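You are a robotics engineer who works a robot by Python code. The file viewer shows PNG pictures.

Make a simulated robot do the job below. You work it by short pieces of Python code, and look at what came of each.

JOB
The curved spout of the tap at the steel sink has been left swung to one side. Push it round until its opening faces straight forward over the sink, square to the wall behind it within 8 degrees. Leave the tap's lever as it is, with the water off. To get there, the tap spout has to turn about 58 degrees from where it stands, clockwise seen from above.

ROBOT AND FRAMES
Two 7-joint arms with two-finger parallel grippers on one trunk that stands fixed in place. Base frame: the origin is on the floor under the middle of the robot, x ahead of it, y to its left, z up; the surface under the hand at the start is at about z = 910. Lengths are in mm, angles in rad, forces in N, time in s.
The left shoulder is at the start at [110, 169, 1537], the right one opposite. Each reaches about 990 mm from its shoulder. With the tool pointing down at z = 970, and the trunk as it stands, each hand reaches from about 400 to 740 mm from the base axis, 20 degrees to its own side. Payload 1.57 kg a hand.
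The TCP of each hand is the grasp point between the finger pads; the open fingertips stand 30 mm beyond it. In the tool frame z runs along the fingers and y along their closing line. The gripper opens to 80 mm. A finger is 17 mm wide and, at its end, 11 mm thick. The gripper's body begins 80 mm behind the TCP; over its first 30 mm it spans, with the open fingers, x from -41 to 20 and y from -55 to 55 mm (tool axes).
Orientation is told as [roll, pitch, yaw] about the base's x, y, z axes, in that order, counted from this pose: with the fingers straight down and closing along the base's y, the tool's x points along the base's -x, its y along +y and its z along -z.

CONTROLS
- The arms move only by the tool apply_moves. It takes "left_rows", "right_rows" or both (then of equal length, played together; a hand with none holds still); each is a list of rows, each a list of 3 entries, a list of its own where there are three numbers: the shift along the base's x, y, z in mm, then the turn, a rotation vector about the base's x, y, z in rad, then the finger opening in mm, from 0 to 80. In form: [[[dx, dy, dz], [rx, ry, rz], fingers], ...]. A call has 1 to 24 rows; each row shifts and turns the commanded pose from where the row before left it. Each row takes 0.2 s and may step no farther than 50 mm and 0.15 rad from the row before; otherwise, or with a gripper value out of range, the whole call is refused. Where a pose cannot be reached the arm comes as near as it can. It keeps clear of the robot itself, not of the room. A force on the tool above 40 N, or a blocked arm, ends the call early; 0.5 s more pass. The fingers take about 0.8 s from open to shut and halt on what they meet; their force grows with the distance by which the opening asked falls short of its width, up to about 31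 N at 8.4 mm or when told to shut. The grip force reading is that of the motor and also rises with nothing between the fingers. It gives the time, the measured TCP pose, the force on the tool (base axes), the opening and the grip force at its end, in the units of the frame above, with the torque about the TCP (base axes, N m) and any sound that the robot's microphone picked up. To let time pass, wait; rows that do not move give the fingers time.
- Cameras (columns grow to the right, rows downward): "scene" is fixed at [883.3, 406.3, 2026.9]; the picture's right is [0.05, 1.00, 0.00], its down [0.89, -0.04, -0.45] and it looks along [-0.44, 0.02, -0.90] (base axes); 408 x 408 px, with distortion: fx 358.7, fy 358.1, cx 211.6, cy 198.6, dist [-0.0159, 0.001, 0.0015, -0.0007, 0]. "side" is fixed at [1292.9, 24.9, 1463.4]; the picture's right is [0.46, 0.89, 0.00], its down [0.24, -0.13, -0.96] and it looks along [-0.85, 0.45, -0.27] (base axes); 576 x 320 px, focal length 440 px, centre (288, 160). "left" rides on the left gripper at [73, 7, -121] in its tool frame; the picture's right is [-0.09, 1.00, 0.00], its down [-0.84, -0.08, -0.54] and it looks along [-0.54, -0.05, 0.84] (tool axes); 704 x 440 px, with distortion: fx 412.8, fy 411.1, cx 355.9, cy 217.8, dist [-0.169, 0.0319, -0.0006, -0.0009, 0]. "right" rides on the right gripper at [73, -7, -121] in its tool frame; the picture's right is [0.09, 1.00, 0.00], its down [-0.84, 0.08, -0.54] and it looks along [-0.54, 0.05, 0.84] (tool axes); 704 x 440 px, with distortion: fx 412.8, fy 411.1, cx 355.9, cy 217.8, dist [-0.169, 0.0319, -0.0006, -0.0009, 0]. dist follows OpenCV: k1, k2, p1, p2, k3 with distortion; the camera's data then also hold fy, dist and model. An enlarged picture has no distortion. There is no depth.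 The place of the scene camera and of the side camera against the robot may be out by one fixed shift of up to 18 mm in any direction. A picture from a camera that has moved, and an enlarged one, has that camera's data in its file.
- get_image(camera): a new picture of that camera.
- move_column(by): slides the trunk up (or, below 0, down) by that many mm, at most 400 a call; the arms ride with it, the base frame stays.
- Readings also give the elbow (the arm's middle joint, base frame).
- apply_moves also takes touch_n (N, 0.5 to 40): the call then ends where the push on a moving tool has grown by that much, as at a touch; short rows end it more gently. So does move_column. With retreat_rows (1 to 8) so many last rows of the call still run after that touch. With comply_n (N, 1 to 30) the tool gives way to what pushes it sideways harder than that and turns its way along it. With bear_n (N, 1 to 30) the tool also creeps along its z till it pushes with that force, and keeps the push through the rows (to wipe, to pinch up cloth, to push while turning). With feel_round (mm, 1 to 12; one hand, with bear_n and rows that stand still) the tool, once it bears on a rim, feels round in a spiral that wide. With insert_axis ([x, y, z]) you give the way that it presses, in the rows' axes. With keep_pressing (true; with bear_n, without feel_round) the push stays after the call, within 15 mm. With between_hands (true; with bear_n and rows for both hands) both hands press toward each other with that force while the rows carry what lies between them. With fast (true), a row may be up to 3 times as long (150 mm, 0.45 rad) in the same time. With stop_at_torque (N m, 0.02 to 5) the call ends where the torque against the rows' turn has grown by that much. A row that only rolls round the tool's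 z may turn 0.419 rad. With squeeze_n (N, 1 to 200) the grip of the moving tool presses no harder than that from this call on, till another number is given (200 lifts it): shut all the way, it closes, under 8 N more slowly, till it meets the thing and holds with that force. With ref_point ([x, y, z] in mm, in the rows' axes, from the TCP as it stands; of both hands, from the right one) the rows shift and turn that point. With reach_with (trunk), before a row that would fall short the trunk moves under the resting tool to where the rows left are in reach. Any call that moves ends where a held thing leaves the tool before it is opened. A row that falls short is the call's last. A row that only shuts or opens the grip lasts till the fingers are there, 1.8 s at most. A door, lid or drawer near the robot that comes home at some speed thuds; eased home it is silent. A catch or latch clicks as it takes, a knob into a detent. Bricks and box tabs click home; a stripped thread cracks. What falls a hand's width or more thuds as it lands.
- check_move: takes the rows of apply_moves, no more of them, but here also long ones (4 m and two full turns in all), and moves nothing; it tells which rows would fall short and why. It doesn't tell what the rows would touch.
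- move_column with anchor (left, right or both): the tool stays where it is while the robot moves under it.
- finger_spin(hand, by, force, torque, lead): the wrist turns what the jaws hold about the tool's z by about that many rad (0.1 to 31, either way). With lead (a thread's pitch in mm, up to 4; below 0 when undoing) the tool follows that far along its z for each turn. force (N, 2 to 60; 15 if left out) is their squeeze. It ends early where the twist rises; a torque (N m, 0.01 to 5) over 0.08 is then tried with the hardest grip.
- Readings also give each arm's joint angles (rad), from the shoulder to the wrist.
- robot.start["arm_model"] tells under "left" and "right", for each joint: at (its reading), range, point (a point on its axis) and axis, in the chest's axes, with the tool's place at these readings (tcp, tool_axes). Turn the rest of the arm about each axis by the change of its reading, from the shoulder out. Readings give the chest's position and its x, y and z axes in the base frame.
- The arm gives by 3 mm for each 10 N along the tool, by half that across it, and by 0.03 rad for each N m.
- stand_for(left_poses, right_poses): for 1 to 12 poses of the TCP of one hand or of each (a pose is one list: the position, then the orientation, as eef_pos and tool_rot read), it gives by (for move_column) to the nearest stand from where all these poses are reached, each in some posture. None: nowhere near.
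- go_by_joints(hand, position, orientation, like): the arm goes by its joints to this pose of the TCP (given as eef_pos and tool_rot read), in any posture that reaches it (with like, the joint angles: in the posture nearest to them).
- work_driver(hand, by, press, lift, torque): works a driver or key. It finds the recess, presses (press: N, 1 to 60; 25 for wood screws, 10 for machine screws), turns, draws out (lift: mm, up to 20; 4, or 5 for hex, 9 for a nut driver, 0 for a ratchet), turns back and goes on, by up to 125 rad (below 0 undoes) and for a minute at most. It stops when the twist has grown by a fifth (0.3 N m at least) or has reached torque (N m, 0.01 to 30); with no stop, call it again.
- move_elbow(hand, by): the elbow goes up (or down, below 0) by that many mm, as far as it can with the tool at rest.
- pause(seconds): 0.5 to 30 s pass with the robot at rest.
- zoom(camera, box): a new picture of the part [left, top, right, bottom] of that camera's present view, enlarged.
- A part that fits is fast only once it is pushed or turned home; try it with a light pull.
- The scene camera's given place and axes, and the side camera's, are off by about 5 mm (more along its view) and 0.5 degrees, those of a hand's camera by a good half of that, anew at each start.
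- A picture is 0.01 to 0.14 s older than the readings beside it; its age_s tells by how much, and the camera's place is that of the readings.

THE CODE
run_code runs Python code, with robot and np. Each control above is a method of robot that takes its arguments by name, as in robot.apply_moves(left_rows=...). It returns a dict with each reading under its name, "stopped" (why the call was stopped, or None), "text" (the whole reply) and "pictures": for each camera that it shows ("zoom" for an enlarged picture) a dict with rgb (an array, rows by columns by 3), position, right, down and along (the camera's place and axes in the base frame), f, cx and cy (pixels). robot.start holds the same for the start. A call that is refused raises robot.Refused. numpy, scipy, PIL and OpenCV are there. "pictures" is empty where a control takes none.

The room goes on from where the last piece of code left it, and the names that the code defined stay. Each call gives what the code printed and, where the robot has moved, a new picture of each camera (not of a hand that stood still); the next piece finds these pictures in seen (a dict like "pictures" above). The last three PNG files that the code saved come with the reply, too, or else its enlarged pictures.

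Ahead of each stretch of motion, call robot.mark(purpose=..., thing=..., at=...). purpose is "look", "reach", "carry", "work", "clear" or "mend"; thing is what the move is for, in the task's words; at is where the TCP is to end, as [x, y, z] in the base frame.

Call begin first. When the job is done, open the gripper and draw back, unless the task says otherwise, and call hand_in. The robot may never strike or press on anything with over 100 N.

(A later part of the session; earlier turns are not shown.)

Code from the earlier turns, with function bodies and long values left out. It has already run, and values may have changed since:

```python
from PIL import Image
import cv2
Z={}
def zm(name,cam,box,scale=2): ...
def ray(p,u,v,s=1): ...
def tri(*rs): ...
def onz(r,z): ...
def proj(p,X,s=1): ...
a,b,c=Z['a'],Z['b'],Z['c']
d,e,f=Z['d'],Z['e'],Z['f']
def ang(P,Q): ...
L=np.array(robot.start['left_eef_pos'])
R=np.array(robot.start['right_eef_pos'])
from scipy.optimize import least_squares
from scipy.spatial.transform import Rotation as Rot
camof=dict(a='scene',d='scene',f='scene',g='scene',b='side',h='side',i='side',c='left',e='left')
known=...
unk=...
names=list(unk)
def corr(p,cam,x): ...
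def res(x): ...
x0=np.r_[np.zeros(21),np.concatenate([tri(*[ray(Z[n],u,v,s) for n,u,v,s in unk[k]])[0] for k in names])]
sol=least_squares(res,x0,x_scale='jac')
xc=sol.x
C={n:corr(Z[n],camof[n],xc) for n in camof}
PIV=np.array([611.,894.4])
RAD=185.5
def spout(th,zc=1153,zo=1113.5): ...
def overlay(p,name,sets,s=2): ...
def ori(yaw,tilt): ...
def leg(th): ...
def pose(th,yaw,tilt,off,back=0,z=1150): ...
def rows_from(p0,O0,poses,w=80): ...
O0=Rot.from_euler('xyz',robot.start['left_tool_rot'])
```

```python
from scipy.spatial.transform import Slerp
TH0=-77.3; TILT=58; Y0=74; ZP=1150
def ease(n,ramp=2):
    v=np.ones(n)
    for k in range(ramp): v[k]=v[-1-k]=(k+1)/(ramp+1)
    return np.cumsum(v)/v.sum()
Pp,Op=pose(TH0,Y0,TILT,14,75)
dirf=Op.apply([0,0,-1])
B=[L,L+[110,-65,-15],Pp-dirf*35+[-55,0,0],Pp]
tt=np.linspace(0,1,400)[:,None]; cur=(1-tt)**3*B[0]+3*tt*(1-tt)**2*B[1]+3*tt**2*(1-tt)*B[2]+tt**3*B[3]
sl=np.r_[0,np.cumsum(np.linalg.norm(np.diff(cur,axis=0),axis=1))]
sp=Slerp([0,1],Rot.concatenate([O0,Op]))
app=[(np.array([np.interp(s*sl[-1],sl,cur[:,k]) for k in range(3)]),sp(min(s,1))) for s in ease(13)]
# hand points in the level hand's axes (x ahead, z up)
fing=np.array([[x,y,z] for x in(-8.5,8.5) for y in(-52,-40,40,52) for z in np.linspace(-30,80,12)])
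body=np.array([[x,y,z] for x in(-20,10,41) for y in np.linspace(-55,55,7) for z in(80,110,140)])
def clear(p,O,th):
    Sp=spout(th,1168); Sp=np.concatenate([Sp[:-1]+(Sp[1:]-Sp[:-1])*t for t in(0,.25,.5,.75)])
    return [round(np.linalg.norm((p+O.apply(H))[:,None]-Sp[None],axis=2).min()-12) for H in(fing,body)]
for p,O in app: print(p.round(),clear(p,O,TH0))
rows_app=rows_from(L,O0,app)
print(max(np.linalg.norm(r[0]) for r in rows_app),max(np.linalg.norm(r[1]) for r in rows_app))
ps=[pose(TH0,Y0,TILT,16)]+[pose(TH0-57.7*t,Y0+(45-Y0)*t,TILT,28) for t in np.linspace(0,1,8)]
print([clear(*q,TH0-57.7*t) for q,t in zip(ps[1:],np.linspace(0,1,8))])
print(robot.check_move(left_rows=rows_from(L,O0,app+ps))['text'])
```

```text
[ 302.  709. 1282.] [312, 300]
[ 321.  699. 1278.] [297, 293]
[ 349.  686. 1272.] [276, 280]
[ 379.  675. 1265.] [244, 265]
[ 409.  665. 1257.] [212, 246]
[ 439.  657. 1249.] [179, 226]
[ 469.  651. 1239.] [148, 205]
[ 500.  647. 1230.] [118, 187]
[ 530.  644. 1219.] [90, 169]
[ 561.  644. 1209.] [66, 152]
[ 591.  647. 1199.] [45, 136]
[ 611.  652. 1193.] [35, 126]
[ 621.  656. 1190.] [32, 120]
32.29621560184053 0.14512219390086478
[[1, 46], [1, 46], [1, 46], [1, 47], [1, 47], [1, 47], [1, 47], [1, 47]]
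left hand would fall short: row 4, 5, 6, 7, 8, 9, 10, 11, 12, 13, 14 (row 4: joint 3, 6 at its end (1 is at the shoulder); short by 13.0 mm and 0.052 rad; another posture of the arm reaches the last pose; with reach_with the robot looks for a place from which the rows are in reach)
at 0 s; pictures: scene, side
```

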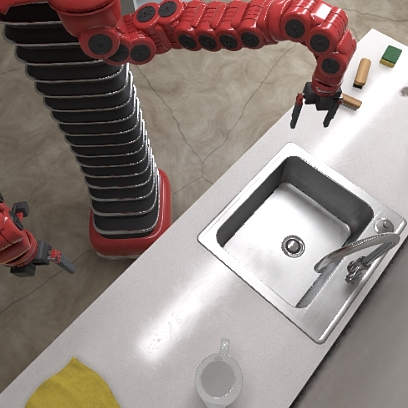

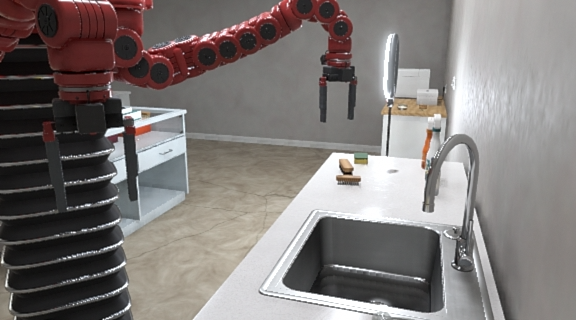

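```python
M=robot.start['arm_model']['left']; q_at=np.array(M['at']); rng=np.array(M['range']); Pt=np.array(M['point']); Ax=np.array(M['axis'])
CP=np.array(robot.start['chest position']); CA=np.array(robot.start['chest axes']).T
F=np.diag([-1.,1,-1])
def fk(q,dz=0,pts=False):
    Rm=np.eye(3);t=np.zeros(3);out=[]
    for k in range(7):
        out.append(CP+[0,0,dz]+CA@(Rm@Pt[k]+t))
        Rk=Rot.from_rotvec(Ax[k]*(q[k]-q_at[k])).as_matrix(); t=t+Rm@(Pt[k]-Rk@Pt[k]); Rm=Rm@Rk
    p=CP+[0,0,dz]+CA@(Rm@np.array(M['tcp'])+t); O=Rot.from_matrix(CA@Rm@np.array(M['tool_axes']).T@F)
    return (p,O,np.array(out)) if pts else (p,O)
def ik(p,O,q0,dz=0):
    q0=np.clip(q0,rng[:,0]+1e-4,rng[:,1]-1e-4)
    def r(q):
        a_,b_=fk(q,dz); return np.r_[a_-p,300*(b_*O.inv()).as_rotvec(),2*(q-q0)*np.linalg.norm(Ax,axis=1)]
    s=least_squares(r,q0,bounds=(rng[:,0],rng[:,1])); return s.x,np.linalg.norm(s.fun[:6])
print(fk(q_at,pts=True)[2].round())
q=q_at
for p,O in app+ps:
    q,er=ik(p,O,q); print(q.round(2),round(er,1))
print()
rs=np.random.default_rng(0)
for k in range(10):
    q,er=ik(*ps[0],rs.uniform(rng[:,0],rng[:,1])); print(q.round(2),round(er,1),fk(q,pts=True)[2][3].round())
```

```text
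[[ 110.  169. 1537.]
 [  87.  255. 1388.]
 [  79.  362. 1424.]
 [ 186.  550. 1500.]
 [ 213.  593. 1528.]
 [ 289.  712. 1499.]
 [ 289.  712. 1439.]]
[ 1.85  0.64 -0.38  0.06  0.27 -0.68 -0.94] 0.0
[ 1.93  0.65 -0.45  0.06  0.34 -0.65 -0.8 ] 0.0
[ 2.03  0.65 -0.54  0.09  0.38 -0.62 -0.57] 0.0
[ 2.09  0.65 -0.62  0.1   0.36 -0.59 -0.37] 0.0
[ 2.03  0.65 -0.63  0.08  0.31 -0.55 -0.22] 12.7
[ 1.94  0.65 -0.63  0.06  0.24 -0.49 -0.06] 23.8
[ 1.84  0.65 -0.63  0.03  0.13 -0.43  0.14] 29.5
[ 1.71  0.65 -0.63 -0.02 -0.03 -0.36  0.41] 27.5
[ 1.55  0.65 -0.63 -0.08 -0.28 -0.29  0.81] 14.1
[ 1.43  0.62 -0.63 -0.11 -0.6  -0.28  1.23] 0.0
[ 1.34  0.55 -0.61 -0.09 -0.92 -0.33  1.48] 0.0
[ 1.24  0.51 -0.55 -0.07 -1.09 -0.35  1.57] 0.0
[ 1.18  0.49 -0.52 -0.06 -1.15 -0.36  1.6 ] 0.0
[ 0.74  0.42 -0.11  0.12 -0.82 -0.34  0.92] 4.2
[ 0.67  0.43 -0.05  0.08 -0.8  -0.31  0.96] 0.1
[ 0.48  0.47  0.12 -0.   -0.75 -0.2   0.97] 0.0
[ 0.45  0.49  0.19 -0.05 -0.75 -0.12  0.92] 0.0
[ 0.49  0.5   0.2  -0.1  -0.78 -0.06  0.88] 0.0
[ 0.58  0.51  0.19 -0.13 -0.84 -0.01  0.87] 0.0
[ 0.68  0.52  0.17 -0.15 -0.93  0.03  0.89] 0.0
[ 0.8   0.52  0.12 -0.16 -1.04  0.06  0.93] 0.0
[ 0.93  0.51  0.07 -0.16 -1.17  0.09  1.01] 0.0

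[ 0.76  0.41  0.06 -0.03  2.04  0.12 -1.8 ] 7.6 [ 407.  461. 1301.]
[ 0.23  0.41  0.35 -0.13 -2.86 -0.08 -3.  ] 58.8 [ 438.  376. 1312.]
[ 0.23  0.41  0.35 -0.13 -2.86 -0.08 -3.  ] 58.8 [ 439.  376. 1312.]
[ 0.23  0.41  0.35 -0.13 -2.86 -0.08 -3.  ] 58.8 [ 438.  376. 1312.]
[ 0.73  0.42 -0.1   0.12 -0.81 -0.34  0.91] 4.2 [ 464.  395. 1306.]
[ 0.23  0.41  0.35 -0.13 -2.86 -0.08 -3.  ] 58.8 [ 438.  376. 1312.]
[ 0.23  0.41  0.35 -0.13 -2.86 -0.08 -3.  ] 58.8 [ 438.  376. 1312.]
[ 0.73  0.41 -0.11  0.13 -0.8  -0.34  0.89] 4.3 [ 463.  395. 1302.]
[ 0.23  0.41  0.34 -0.14 -2.86 -0.08 -3.  ] 58.8 [ 439.  376. 1313.]
[ 0.75  0.41  0.07 -0.03  2.06  0.12 -1.82] 7.6 [ 408.  460. 1300.]
at 0 s; pictures: none, as the robot has not moved
```

```python
def make_app(Y0,TILT,back=70,n=13,pw=1.6):
    Pp,Op=pose(TH0,Y0,TILT,14,back)
    B=[L,L+[110,-40,-50],Pp+[-100,-10,10],Pp]
    cur=(1-tt)**3*B[0]+3*tt*(1-tt)**2*B[1]+3*tt**2*(1-tt)*B[2]+tt**3*B[3]
    sl=np.r_[0,np.cumsum(np.linalg.norm(np.diff(cur,axis=0),axis=1))]; s=sl/sl[-1]
    # spin about the fingers all the way, lean (toward the end's heading) later
    axl=np.array([np.sin(np.radians(Y0)),-np.cos(np.radians(Y0)),0])
    Os=[Rot.from_rotvec(axl*np.radians(TILT)*u**pw)*Rot.from_euler('z',np.radians(Y0)*(1-(1-u)**1.2)) for u in s]
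    cost=np.r_[0,np.cumsum([np.hypot((sl[k+1]-sl[k])/50,(Os[k+1]*Os[k].inv()).magnitude()/.15) for k in range(len(s)-1)])]
    idx=[int(np.argmin(abs(cost-u*cost[-1]))) for u in ease(n)]
    return [(cur[k],Os[k]) for k in idx]
for Y0,TILT in((66,54),(68,56)):
    app=make_app(Y0,TILT)
    ps=[pose(TH0,Y0,TILT,16,35),pose(TH0,Y0,TILT,20,5)]+[pose(TH0-57.7*t,Y0+(45-Y0)*t,TILT+(45-TILT)*t,28,5) for t in np.linspace(0,1,7)]+[pose(-135,45,40,10,90)]
    q=q_at
    for p,O in app+ps:
        q,er=ik(p,O,q); print(p.round(),q.round(2),round(er,1),clear(p,O,TH0))
    rows_app=rows_from(L,O0,app)
    print(max(np.linalg.norm(r[0]) for r in rows_app),max(np.linalg.norm(r[1]) for r in rows_app))
    print(robot.check_move(left_rows=rows_from(L,O0,app+ps))['text'])
```

```text
[ 302.  711. 1278.] [ 1.79  0.63 -0.36  0.06  0.23 -0.68 -0.95] 0.0 [312, 296]
[ 322.  705. 1270.] [ 1.79  0.63 -0.38  0.05  0.24 -0.66 -0.82] 0.0 [299, 282]
[ 351.  695. 1258.] [ 1.79  0.63 -0.42  0.05  0.24 -0.63 -0.62] 0.0 [274, 261]
[ 381.  688. 1247.] [ 1.78  0.63 -0.46  0.04  0.23 -0.6  -0.43] 0.0 [240, 236]
[ 410.  681. 1237.] [ 1.77  0.63 -0.49  0.04  0.19 -0.57 -0.23] 0.0 [206, 210]
[ 439.  675. 1227.] [ 1.75  0.63 -0.53  0.03  0.14 -0.53 -0.04] 0.0 [173, 186]
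[ 469.  671. 1219.] [ 1.72  0.62 -0.56  0.03  0.05 -0.5   0.15] 0.0 [140, 165]
[ 498.  667. 1211.] [ 1.68  0.6  -0.58  0.02 -0.07 -0.46  0.35] 0.0 [109, 148]
[ 527.  665. 1205.] [ 1.62  0.59 -0.6   0.02 -0.23 -0.43  0.55] 0.0 [79, 135]
[ 557.  665. 1199.] [ 1.55  0.56 -0.61  0.01 -0.44 -0.4   0.77] 0.0 [53, 125]
[ 586.  665. 1195.] [ 1.47  0.52 -0.61  0.01 -0.7  -0.38  0.98] 0.0 [33, 117]
[ 606.  667. 1192.] [ 1.41  0.48 -0.6   0.02 -0.89 -0.37  1.11] 0.0 [26, 112]
[ 616.  667. 1191.] [ 1.37  0.47 -0.59  0.02 -0.99 -0.36  1.16] 0.0 [27, 110]
[ 626.  694. 1171.] [ 1.22  0.46 -0.45  0.04 -0.94 -0.34  1.06] 0.0 [12, 75]
[ 632.  718. 1153.] [ 1.03  0.45 -0.29  0.07 -0.8  -0.31  0.88] 0.1 [8, 46]
[ 625.  721. 1153.] [ 1.08  0.45 -0.32  0.06 -0.83 -0.31  0.9 ] 0.0 [0, 46]
[ 594.  719. 1153.] [ 1.35  0.45 -0.48  0.03 -0.87 -0.3   0.94] 0.0 [-9, 61]
[ 564.  721. 1153.] [ 1.51  0.46 -0.55  0.01 -0.81 -0.28  0.89] 0.0 [17, 76]
[ 534.  729. 1153.] [ 1.63  0.48 -0.57 -0.01 -0.66 -0.26  0.75] 0.0 [47, 95]
[ 506.  742. 1153.] [ 1.72  0.5  -0.56 -0.01 -0.43 -0.24  0.49] 0.0 [77, 117]
[ 480.  759. 1153.] [ 1.79  0.49 -0.53  0.01 -0.2  -0.26  0.17] 0.0 [107, 138]
[ 458.  781. 1154.] [ 1.81  0.48 -0.47  0.04 -0.02 -0.3  -0.11] 0.0 [135, 157]
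[ 432.  729. 1219.] [ 2.04  0.61 -0.63  0.01  0.22 -0.33  0.03] 0.0 [151, 199]
33.60531298222689 0.14499739777536125
every row is in reach
[ 302.  711. 1278.] [ 1.79  0.63 -0.36  0.06  0.23 -0.68 -0.95] 0.0 [312, 296]
[ 322.  704. 1270.] [ 1.79  0.63 -0.38  0.05  0.24 -0.66 -0.81] 0.0 [298, 282]
[ 352.  695. 1258.] [ 1.79  0.63 -0.42  0.05  0.24 -0.63 -0.61] 0.0 [273, 261]
[ 382.  687. 1246.] [ 1.79  0.63 -0.46  0.04  0.22 -0.6  -0.4 ] 0.0 [238, 235]
[ 411.  680. 1236.] [ 1.78  0.63 -0.5   0.04  0.19 -0.56 -0.21] 0.0 [205, 209]
[ 441.  674. 1226.] [ 1.76  0.63 -0.54  0.03  0.13 -0.53 -0.  ] 0.0 [171, 185]
[ 470.  669. 1218.] [ 1.73  0.62 -0.57  0.03  0.03 -0.49  0.19] 0.0 [139, 164]
[ 499.  666. 1210.] [ 1.68  0.61 -0.6   0.02 -0.1  -0.46  0.4 ] 0.0 [107, 147]
[ 528.  663. 1203.] [ 1.62  0.58 -0.62  0.01 -0.27 -0.43  0.62] 0.0 [78, 134]
[ 558.  662. 1198.] [ 1.54  0.55 -0.63  0.01 -0.51 -0.4   0.85] 0.0 [52, 125]
[ 587.  663. 1193.] [ 1.46  0.51 -0.62  0.01 -0.79 -0.38  1.07] 0.0 [33, 118]
[ 607.  664. 1190.] [ 1.39  0.47 -0.61  0.01 -1.   -0.37  1.2 ] 0.0 [27, 114]
[ 617.  665. 1189.] [ 1.35  0.46 -0.59  0.01 -1.1  -0.37  1.26] 0.0 [27, 112]
[ 626.  693. 1170.] [ 1.2   0.45 -0.46  0.03 -1.05 -0.34  1.17] 0.0 [12, 78]
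[ 632.  717. 1153.] [ 1.    0.44 -0.28  0.06 -0.9  -0.31  0.99] 0.1 [8, 48]
[ 624.  720. 1153.] [ 1.06  0.44 -0.32  0.05 -0.93 -0.31  1.02] 0.0 [0, 48]
[ 594.  718. 1153.] [ 1.34  0.44 -0.49  0.02 -0.98 -0.3   1.05] 0.0 [-9, 62]
[ 564.  721. 1153.] [ 1.51  0.46 -0.56 -0.   -0.91 -0.28  0.99] 0.0 [17, 77]
[ 534.  728. 1153.] [ 1.62  0.48 -0.58 -0.02 -0.74 -0.25  0.85] 0.0 [48, 96]
[ 506.  741. 1153.] [ 1.7   0.5  -0.56 -0.02 -0.47 -0.23  0.56] 0.0 [78, 117]
[ 480.  759. 1153.] [ 1.78  0.5  -0.53  0.01 -0.2  -0.25  0.19] 0.0 [107, 138]
[ 458.  781. 1154.] [ 1.8   0.49 -0.47  0.04 -0.01 -0.29 -0.12] 0.0 [135, 157]
[ 432.  729. 1219.] [ 2.04  0.61 -0.63  0.01  0.22 -0.33  0.03] 0.0 [151, 199]
33.21853013452553 0.14971327922448638
every row is in reach
at 0 s; pictures: scene, side
```

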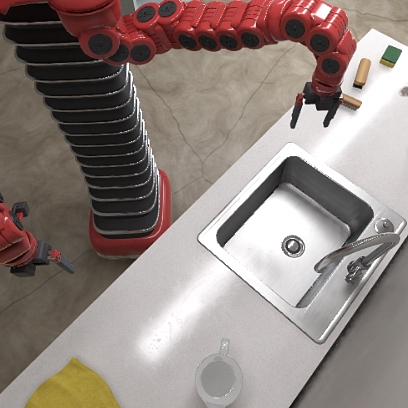

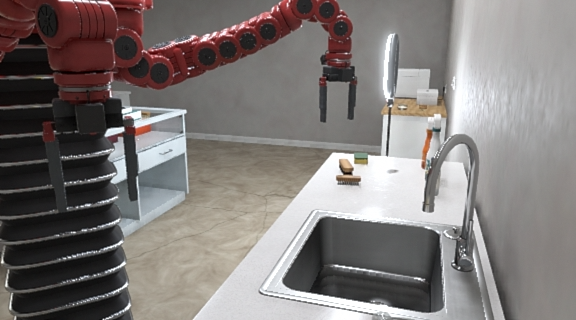

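```python
Y0,TILT=66,54
app=make_app(Y0,TILT,back=72,n=14)
rows_app=rows_from(L,O0,app)
ck=robot.check_move(left_rows=rows_app)['text']; print(ck)
if 'every row' in ck:
    robot.mark(purpose='reach',thing='tap spout',at=[float(v) for v in app[-1][0]])
    r=robot.apply_moves(left_rows=rows_app); print(r['text']); print(app[-1][0],app[-1][1].as_euler('xyz'))
```

```text
every row is in reach
time_s: 4.6
left_eef_pos: [613.6, 665.0, 1194.7]
left_tool_rot: [0.001, -0.939, 1.152]
left_force: [0.2, -0.2, -0.6]
left_moment: [0.0, -0.02, -0.03]
left_width: 80.0
left_grasp_force: 0.1
left_joint angles: [1.131, 0.3, -0.447, 0.272, -0.984, -0.415, 0.41]
left_elbow: [396.1, 353.5, 1272.7]
right_eef_pos: [662.2, 66.9, 1277.2]
right_tool_rot: [-0.001, 0.003, 0.0]
right_force: [0.4, 0.1, -0.6]
right_moment: [-0.01, 0.05, -0.04]
right_width: 80.1
right_grasp_force: 0.0
right_joint angles: [-0.075, 0.653, -0.211, 0.007, 0.168, -0.649, 0.532]
right_elbow: [491.3, -36.0, 1514.7]
left joints allow a turn about the tool's z of: [3.665, -2.618]
trunk travel left (down, up): [-851.0, 39.0]
chest position: [3.3, 1.4, 1451.5]
chest axes: [[1.0, 0.0, -0.0032], [0.0, 1.0, -0.0013], [0.0032, 0.0013, 1.0]]
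[ 615.3    665.919 1192.321] [ 0.    -0.942  1.152]
at 5 s; pictures: scene, left, side
```

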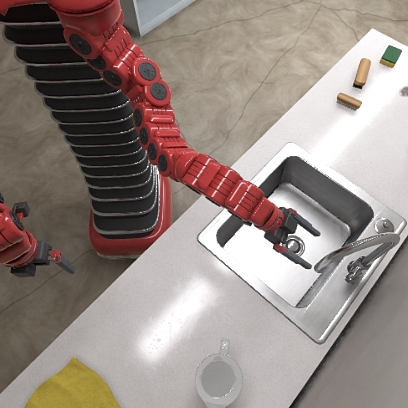

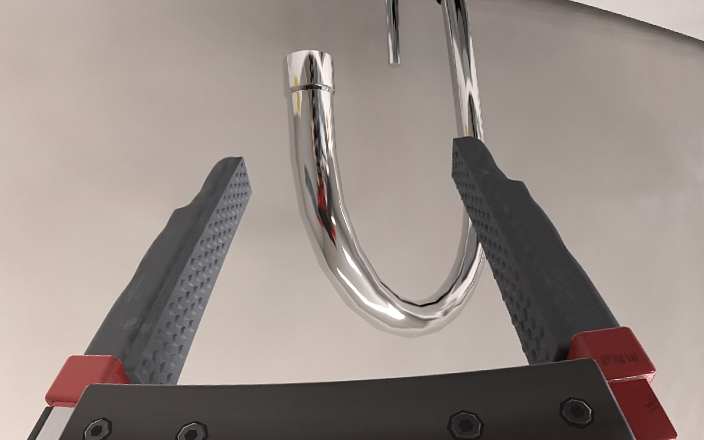

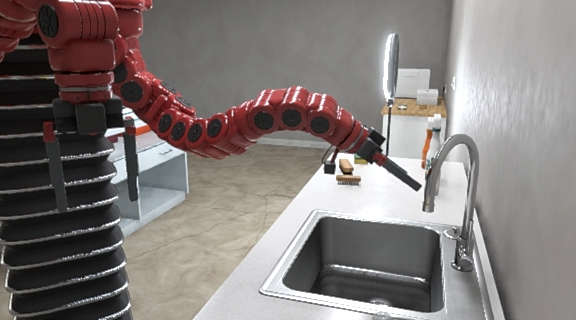

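```python
def corr_left(p,rd):
    O=Rot.from_euler('xyz',rd['left_tool_rot']); x=xc.copy(); x[15:18]=O.apply(xc[15:18]); x[18:21]=O.apply(xc[18:21]); return corr(p,'left',x)
pl=corr_left(seen['left'],r)
overlay(pl,'ol.png',[(spout(TH0,1168),(0,255,0)),(xc[21:24][None],(255,0,0))])
Pc,Oc=app[-1]
ins=[pose(TH0,Y0,TILT,14+5*u**2,72-67*u) for u in ease(5,1)]
push=[pose(TH0,Y0,TILT,27,5)]+[pose(TH0-57.7*t,Y0+(45-Y0)*t,TILT+(46-TILT)*t,28,5) for t in ease(17,2)]
print(robot.check_move(left_rows=rows_from(Pc,Oc,ins+push))['text'])
print([round(np.linalg.norm(x[0])) for x in rows_from(Pc,Oc,ins+push)])
```

```text
every row is in reach
[8, 17, 17, 17, 8, 8, 5, 8, 12, 12, 12, 12, 12, 12, 12, 12, 12, 12, 12, 12, 13, 8, 4]
at 5 s; pictures: scene, side, ol.png
```

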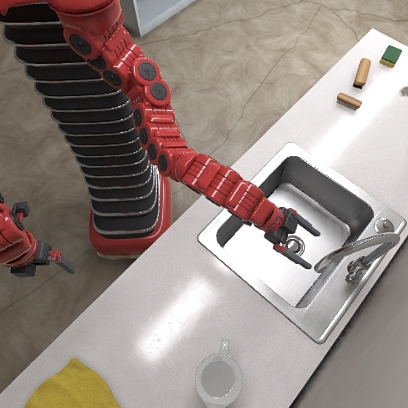

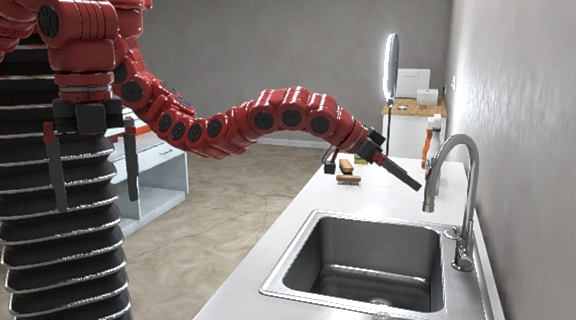

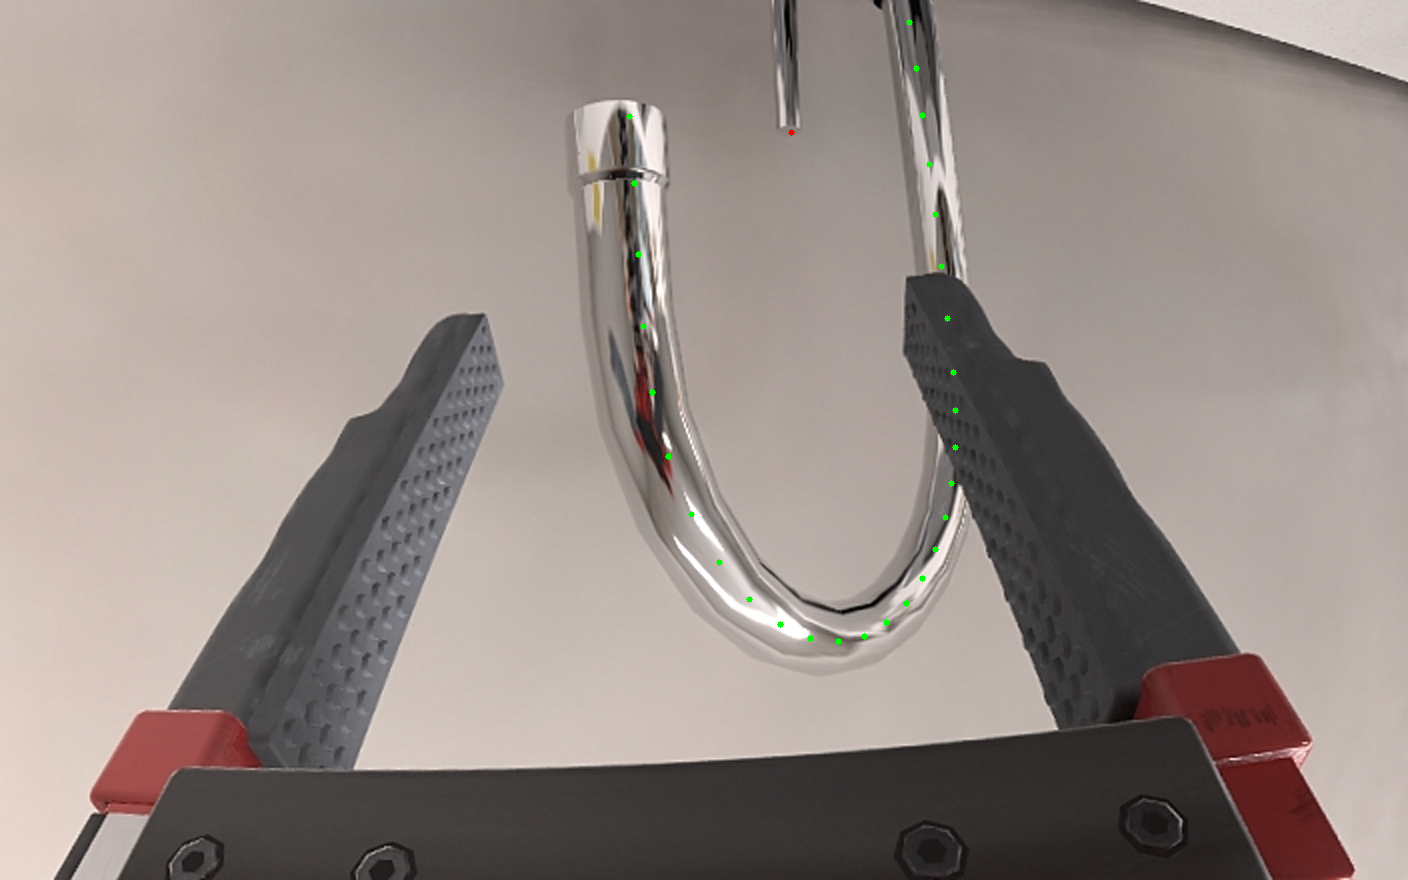

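```python
robot.mark(purpose='reach',thing='tap spout',at=[float(v) for v in ins[-1][0]])
r=robot.apply_moves(left_rows=rows_from(Pc,Oc,ins)); print(r['stopped'],r['left_eef_pos'],ins[-1][0],r['left_force'])
if r['stopped'] is None and np.linalg.norm(r['left_force'])<4 and np.linalg.norm(np.array(r['left_eef_pos'])-ins[-1][0])<7:
    robot.mark(purpose='work',thing='tap spout',at=[float(v) for v in push[-1][0]])
    r=robot.apply_moves(left_rows=rows_from(*ins[-1],push)); print(r['text']); print(push[-1][0])
```

```text
None [631.1, 716.8, 1154.0] [ 632.779  717.471 1152.939] [0.3, -0.1, 0.2]
time_s: 10.7
left_eef_pos: [456.1, 777.9, 1154.7]
left_tool_rot: [-0.006, -0.801, 0.791]
left_force: [0.3, -0.9, -0.8]
left_moment: [0.01, -0.01, 0.01]
left_width: 80.0
left_grasp_force: 0.0
left_joint angles: [1.794, 0.302, -0.503, 0.236, -0.307, -0.428, -0.387]
left_elbow: [249.1, 477.8, 1277.4]
right_eef_pos: [662.1, 66.7, 1277.2]
right_tool_rot: [-0.001, 0.003, 0.0]
right_force: [0.3, 0.2, -0.6]
right_moment: [0.0, -0.01, 0.0]
right_width: 80.1
right_grasp_force: 0.0
right_joint angles: [-0.075, 0.651, -0.209, 0.007, 0.166, -0.649, 0.531]
right_elbow: [491.2, -31.8, 1515.6]
left joints allow a turn about the tool's z of: [2.793, -3.316]
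trunk travel left (down, up): [-851.0, 39.0]
chest position: [3.8, 2.5, 1451.5]
chest axes: [[1.0, 0.0, -0.0027], [0.0, 1.0, -0.0017], [0.0027, 0.0017, 1.0]]
[ 457.489  780.487 1153.473]
at 11 s; pictures: scene, left, side
```

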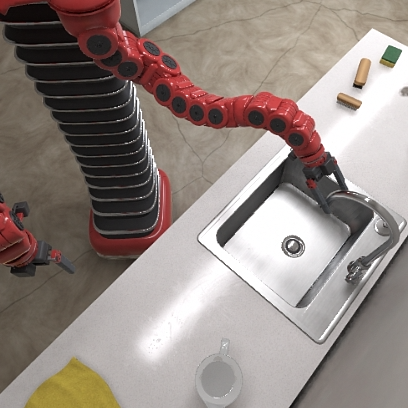

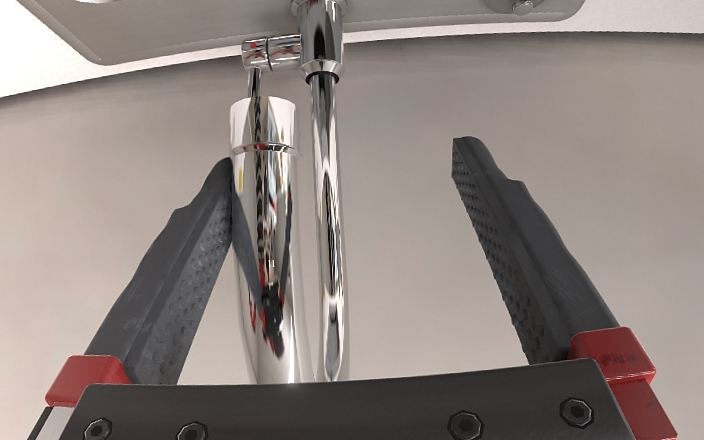

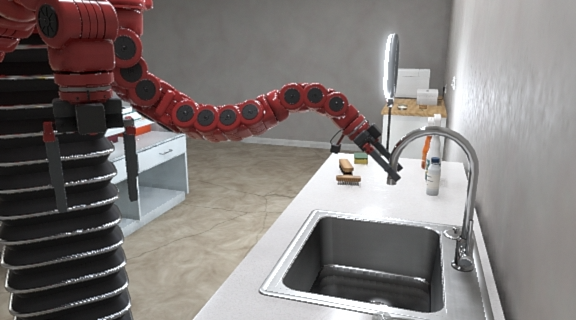

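```python
pl=corr_left(seen['left'],r)
pa=corr(robot.zoom(camera='scene',box=[300,175,408,290])['pictures']['zoom'],'scene',xc)
pb=corr(robot.zoom(camera='side',box=[360,115,520,290])['pictures']['zoom'],'side',xc)
sets=[(spout(-135,1168),(0,255,0)),(spout(-143,1168)[-6:],(0,0,255)),(spout(-127,1168)[-6:],(0,0,255)),(xc[21:24][None],(255,0,0))]
overlay(pl,'ol.png',sets);overlay(pa,'oa.png',sets);overlay(pb,'ob.png',sets)
```

```text
at 11 s; pictures: ol.png, oa.png, ob.png
```

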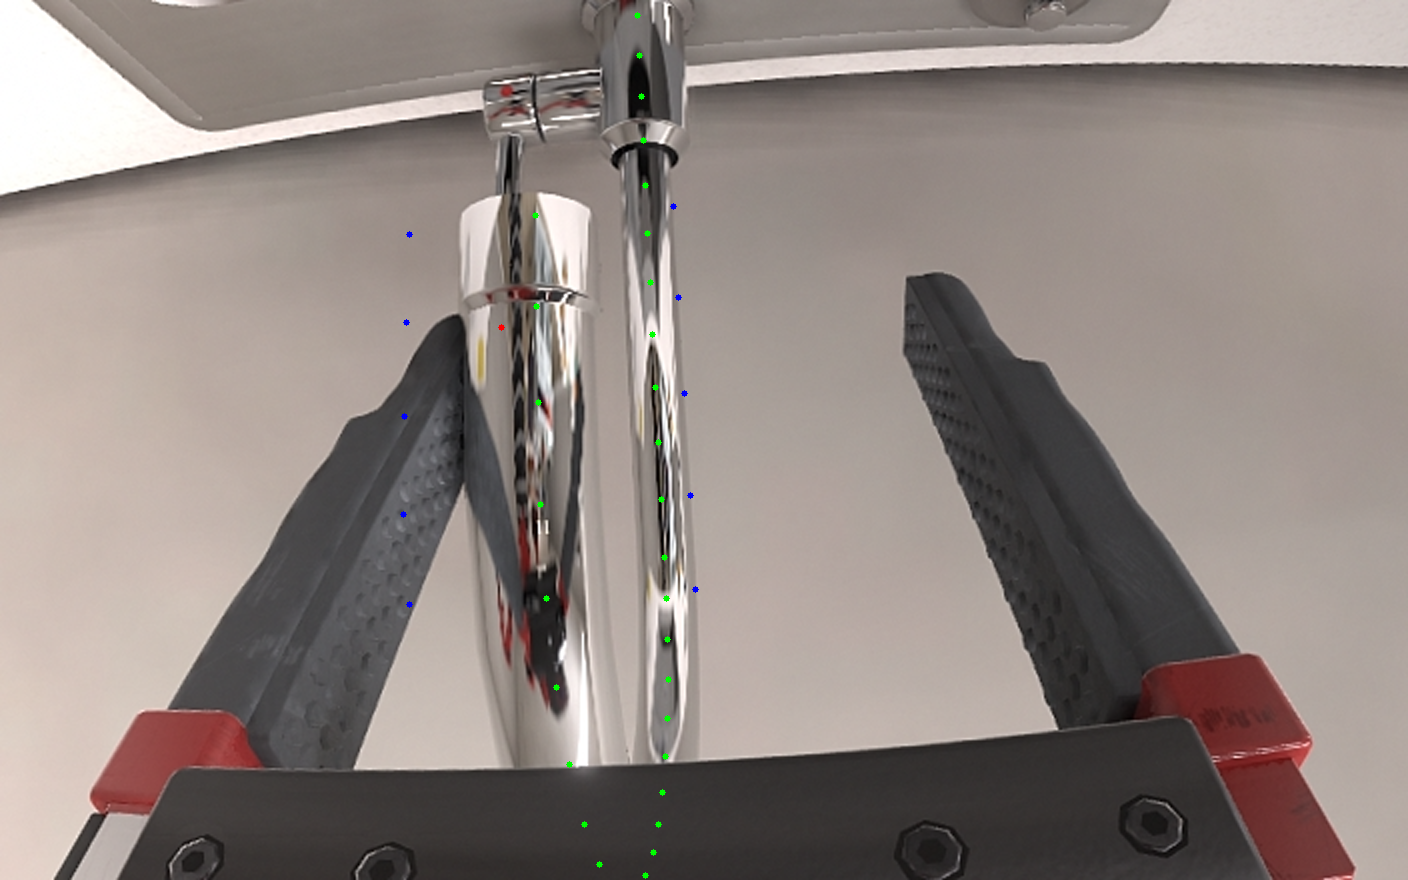

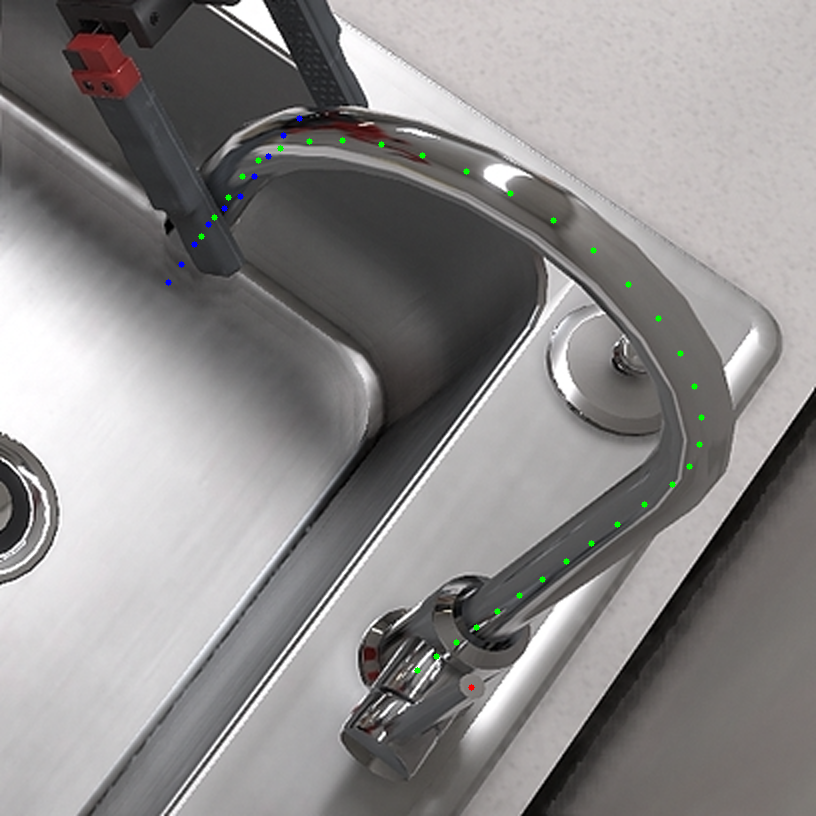

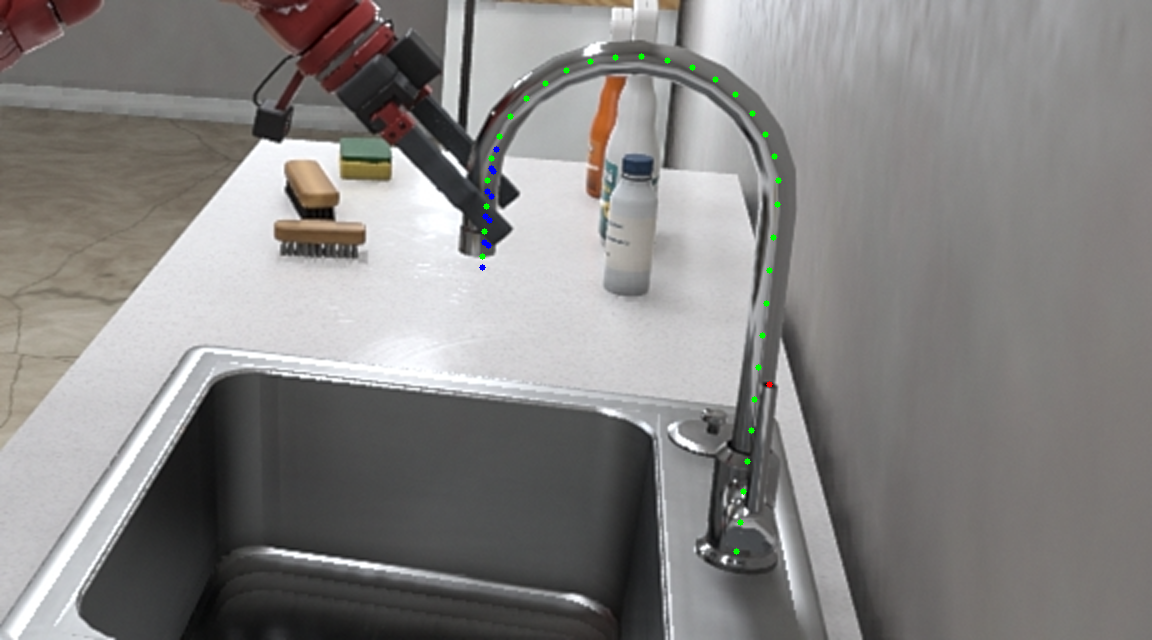

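```python
Pe,Oe=push[-1]
out=np.array([-1,-1,0])/2**.5; side=np.array([1,-1,0])/2**.5
ret=[(Pe+side*s_+out*o_+[0,0,h_],ori(45,t_)) for s_,o_,h_,t_ in [(7,4,4,46),(13,17,18,43),(16,36,40,37),(18,56,62,31),(19,74,80,25),(20,85,90,21)]]
print([clear(p,O,-135) for p,O in ret])
rows=rows_from(Pe,Oe,ret); ck=robot.check_move(left_rows=rows)['text']; print(ck)
if 'every row' in ck:
    robot.mark(purpose='clear',thing='tap spout',at=[float(v) for v in ret[-1][0]])
    r=robot.apply_moves(left_rows=rows); print(r['text'])
    pa=corr(robot.zoom(camera='scene',box=[300,175,408,290])['pictures']['zoom'],'scene',xc)
    pb=corr(robot.zoom(camera='side',box=[360,115,520,290])['pictures']['zoom'],'side',xc)
    overlay(pa,'oa.png',sets);overlay(pb,'ob.png',sets);overlay(corr_left(robot.get_image(camera='left')['pictures']['left'],r),'ol.png',sets)
```

```text
[[7, 45], [13, 60], [20, 82], [38, 105], [58, 124], [72, 134]]
every row is in reach
time_s: 12.5
left_eef_pos: [409.4, 704.0, 1244.4]
left_tool_rot: [-0.002, -0.366, 0.789]
left_force: [0.4, 0.7, 0.0]
left_moment: [-0.02, 0.01, 0.0]
left_width: 80.0
left_grasp_force: 0.0
left_joint angles: [1.777, 0.428, -0.525, 0.26, -0.284, -0.688, -0.187]
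left_elbow: [253.9, 498.2, 1381.3]
right_eef_pos: [662.0, 66.6, 1277.2]
right_tool_rot: [-0.001, 0.003, 0.0]
right_force: [0.8, 0.2, -0.1]
right_moment: [-0.01, 0.06, 0.04]
right_width: 80.1
right_grasp_force: 0.1
right_joint angles: [-0.077, 0.651, -0.209, 0.007, 0.166, -0.649, 0.529]
right_elbow: [491.2, -31.8, 1515.6]
left joints allow a turn about the tool's z of: [2.967, -3.142]
trunk travel left (down, up): [-851.0, 39.0]
chest position: [3.6, 2.6, 1451.5]
chest axes: [[1.0, -0.0001, -0.0025], [0.0001, 1.0, -0.0018], [0.0025, 0.0018, 1.0]]
at 13 s; pictures: scene, left, side, oa.png, ob.png, ol.png
```

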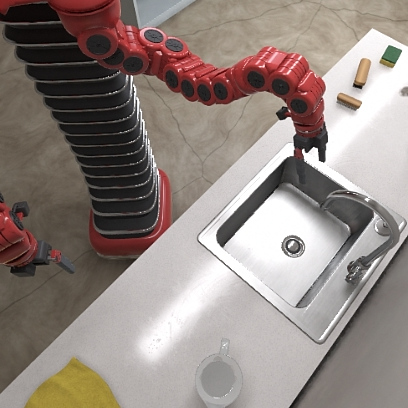

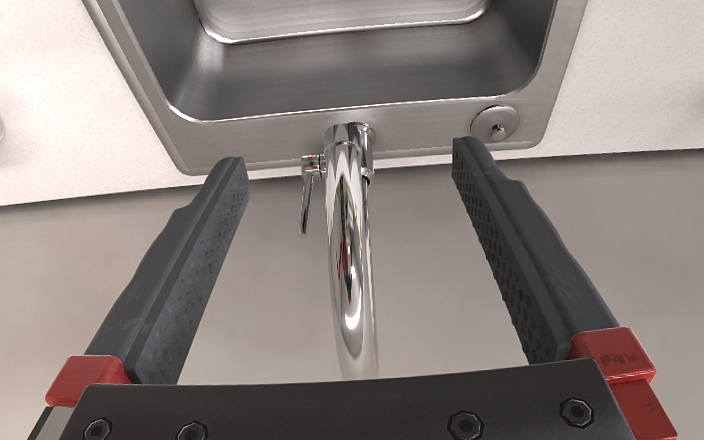

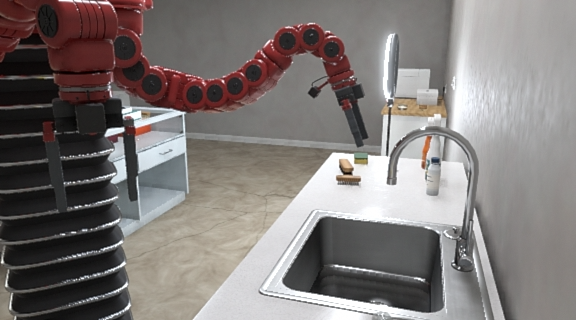

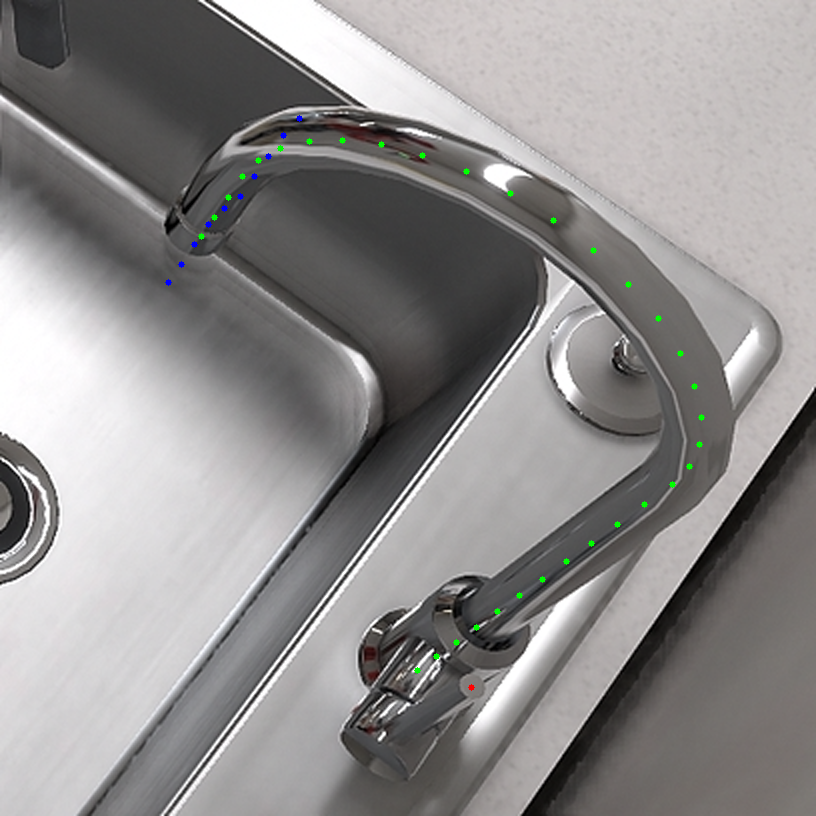

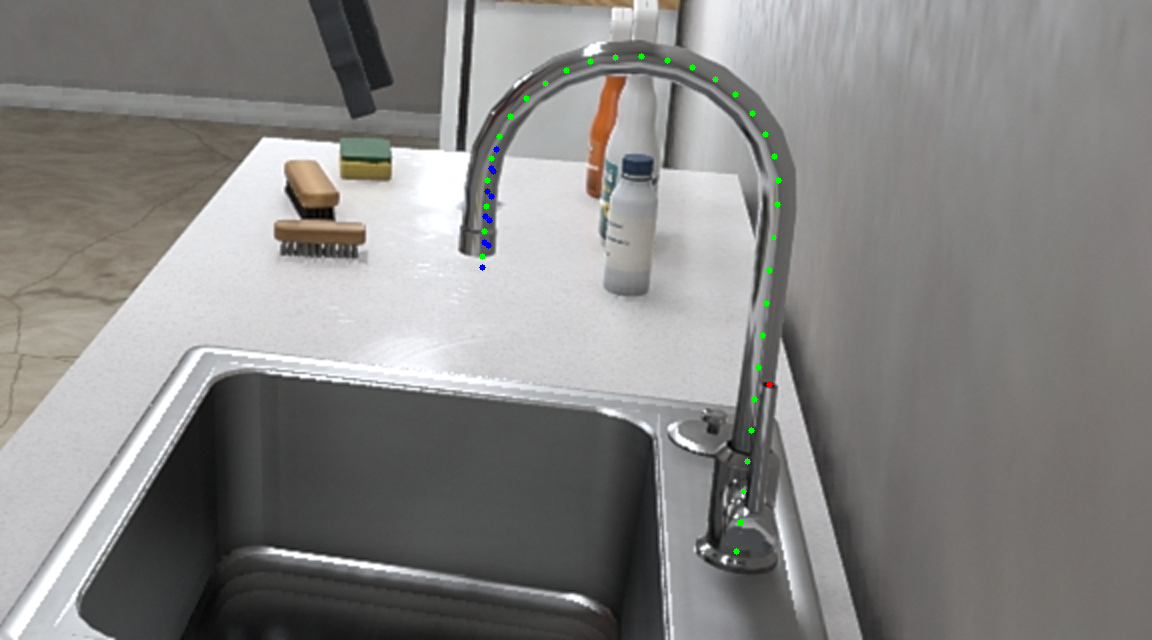

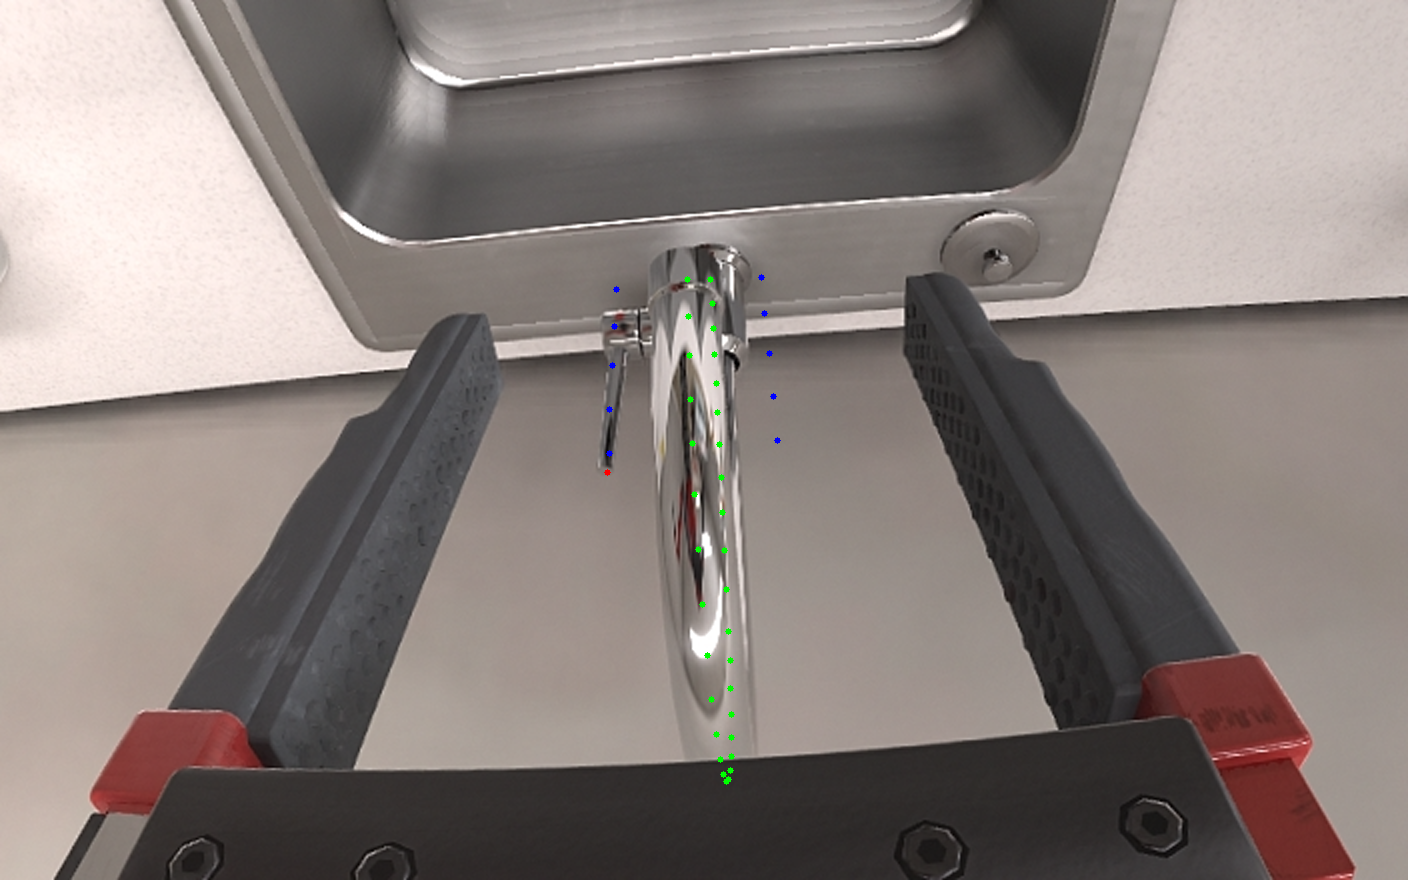

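Request:
hand_in()

```text
Handed in.
```

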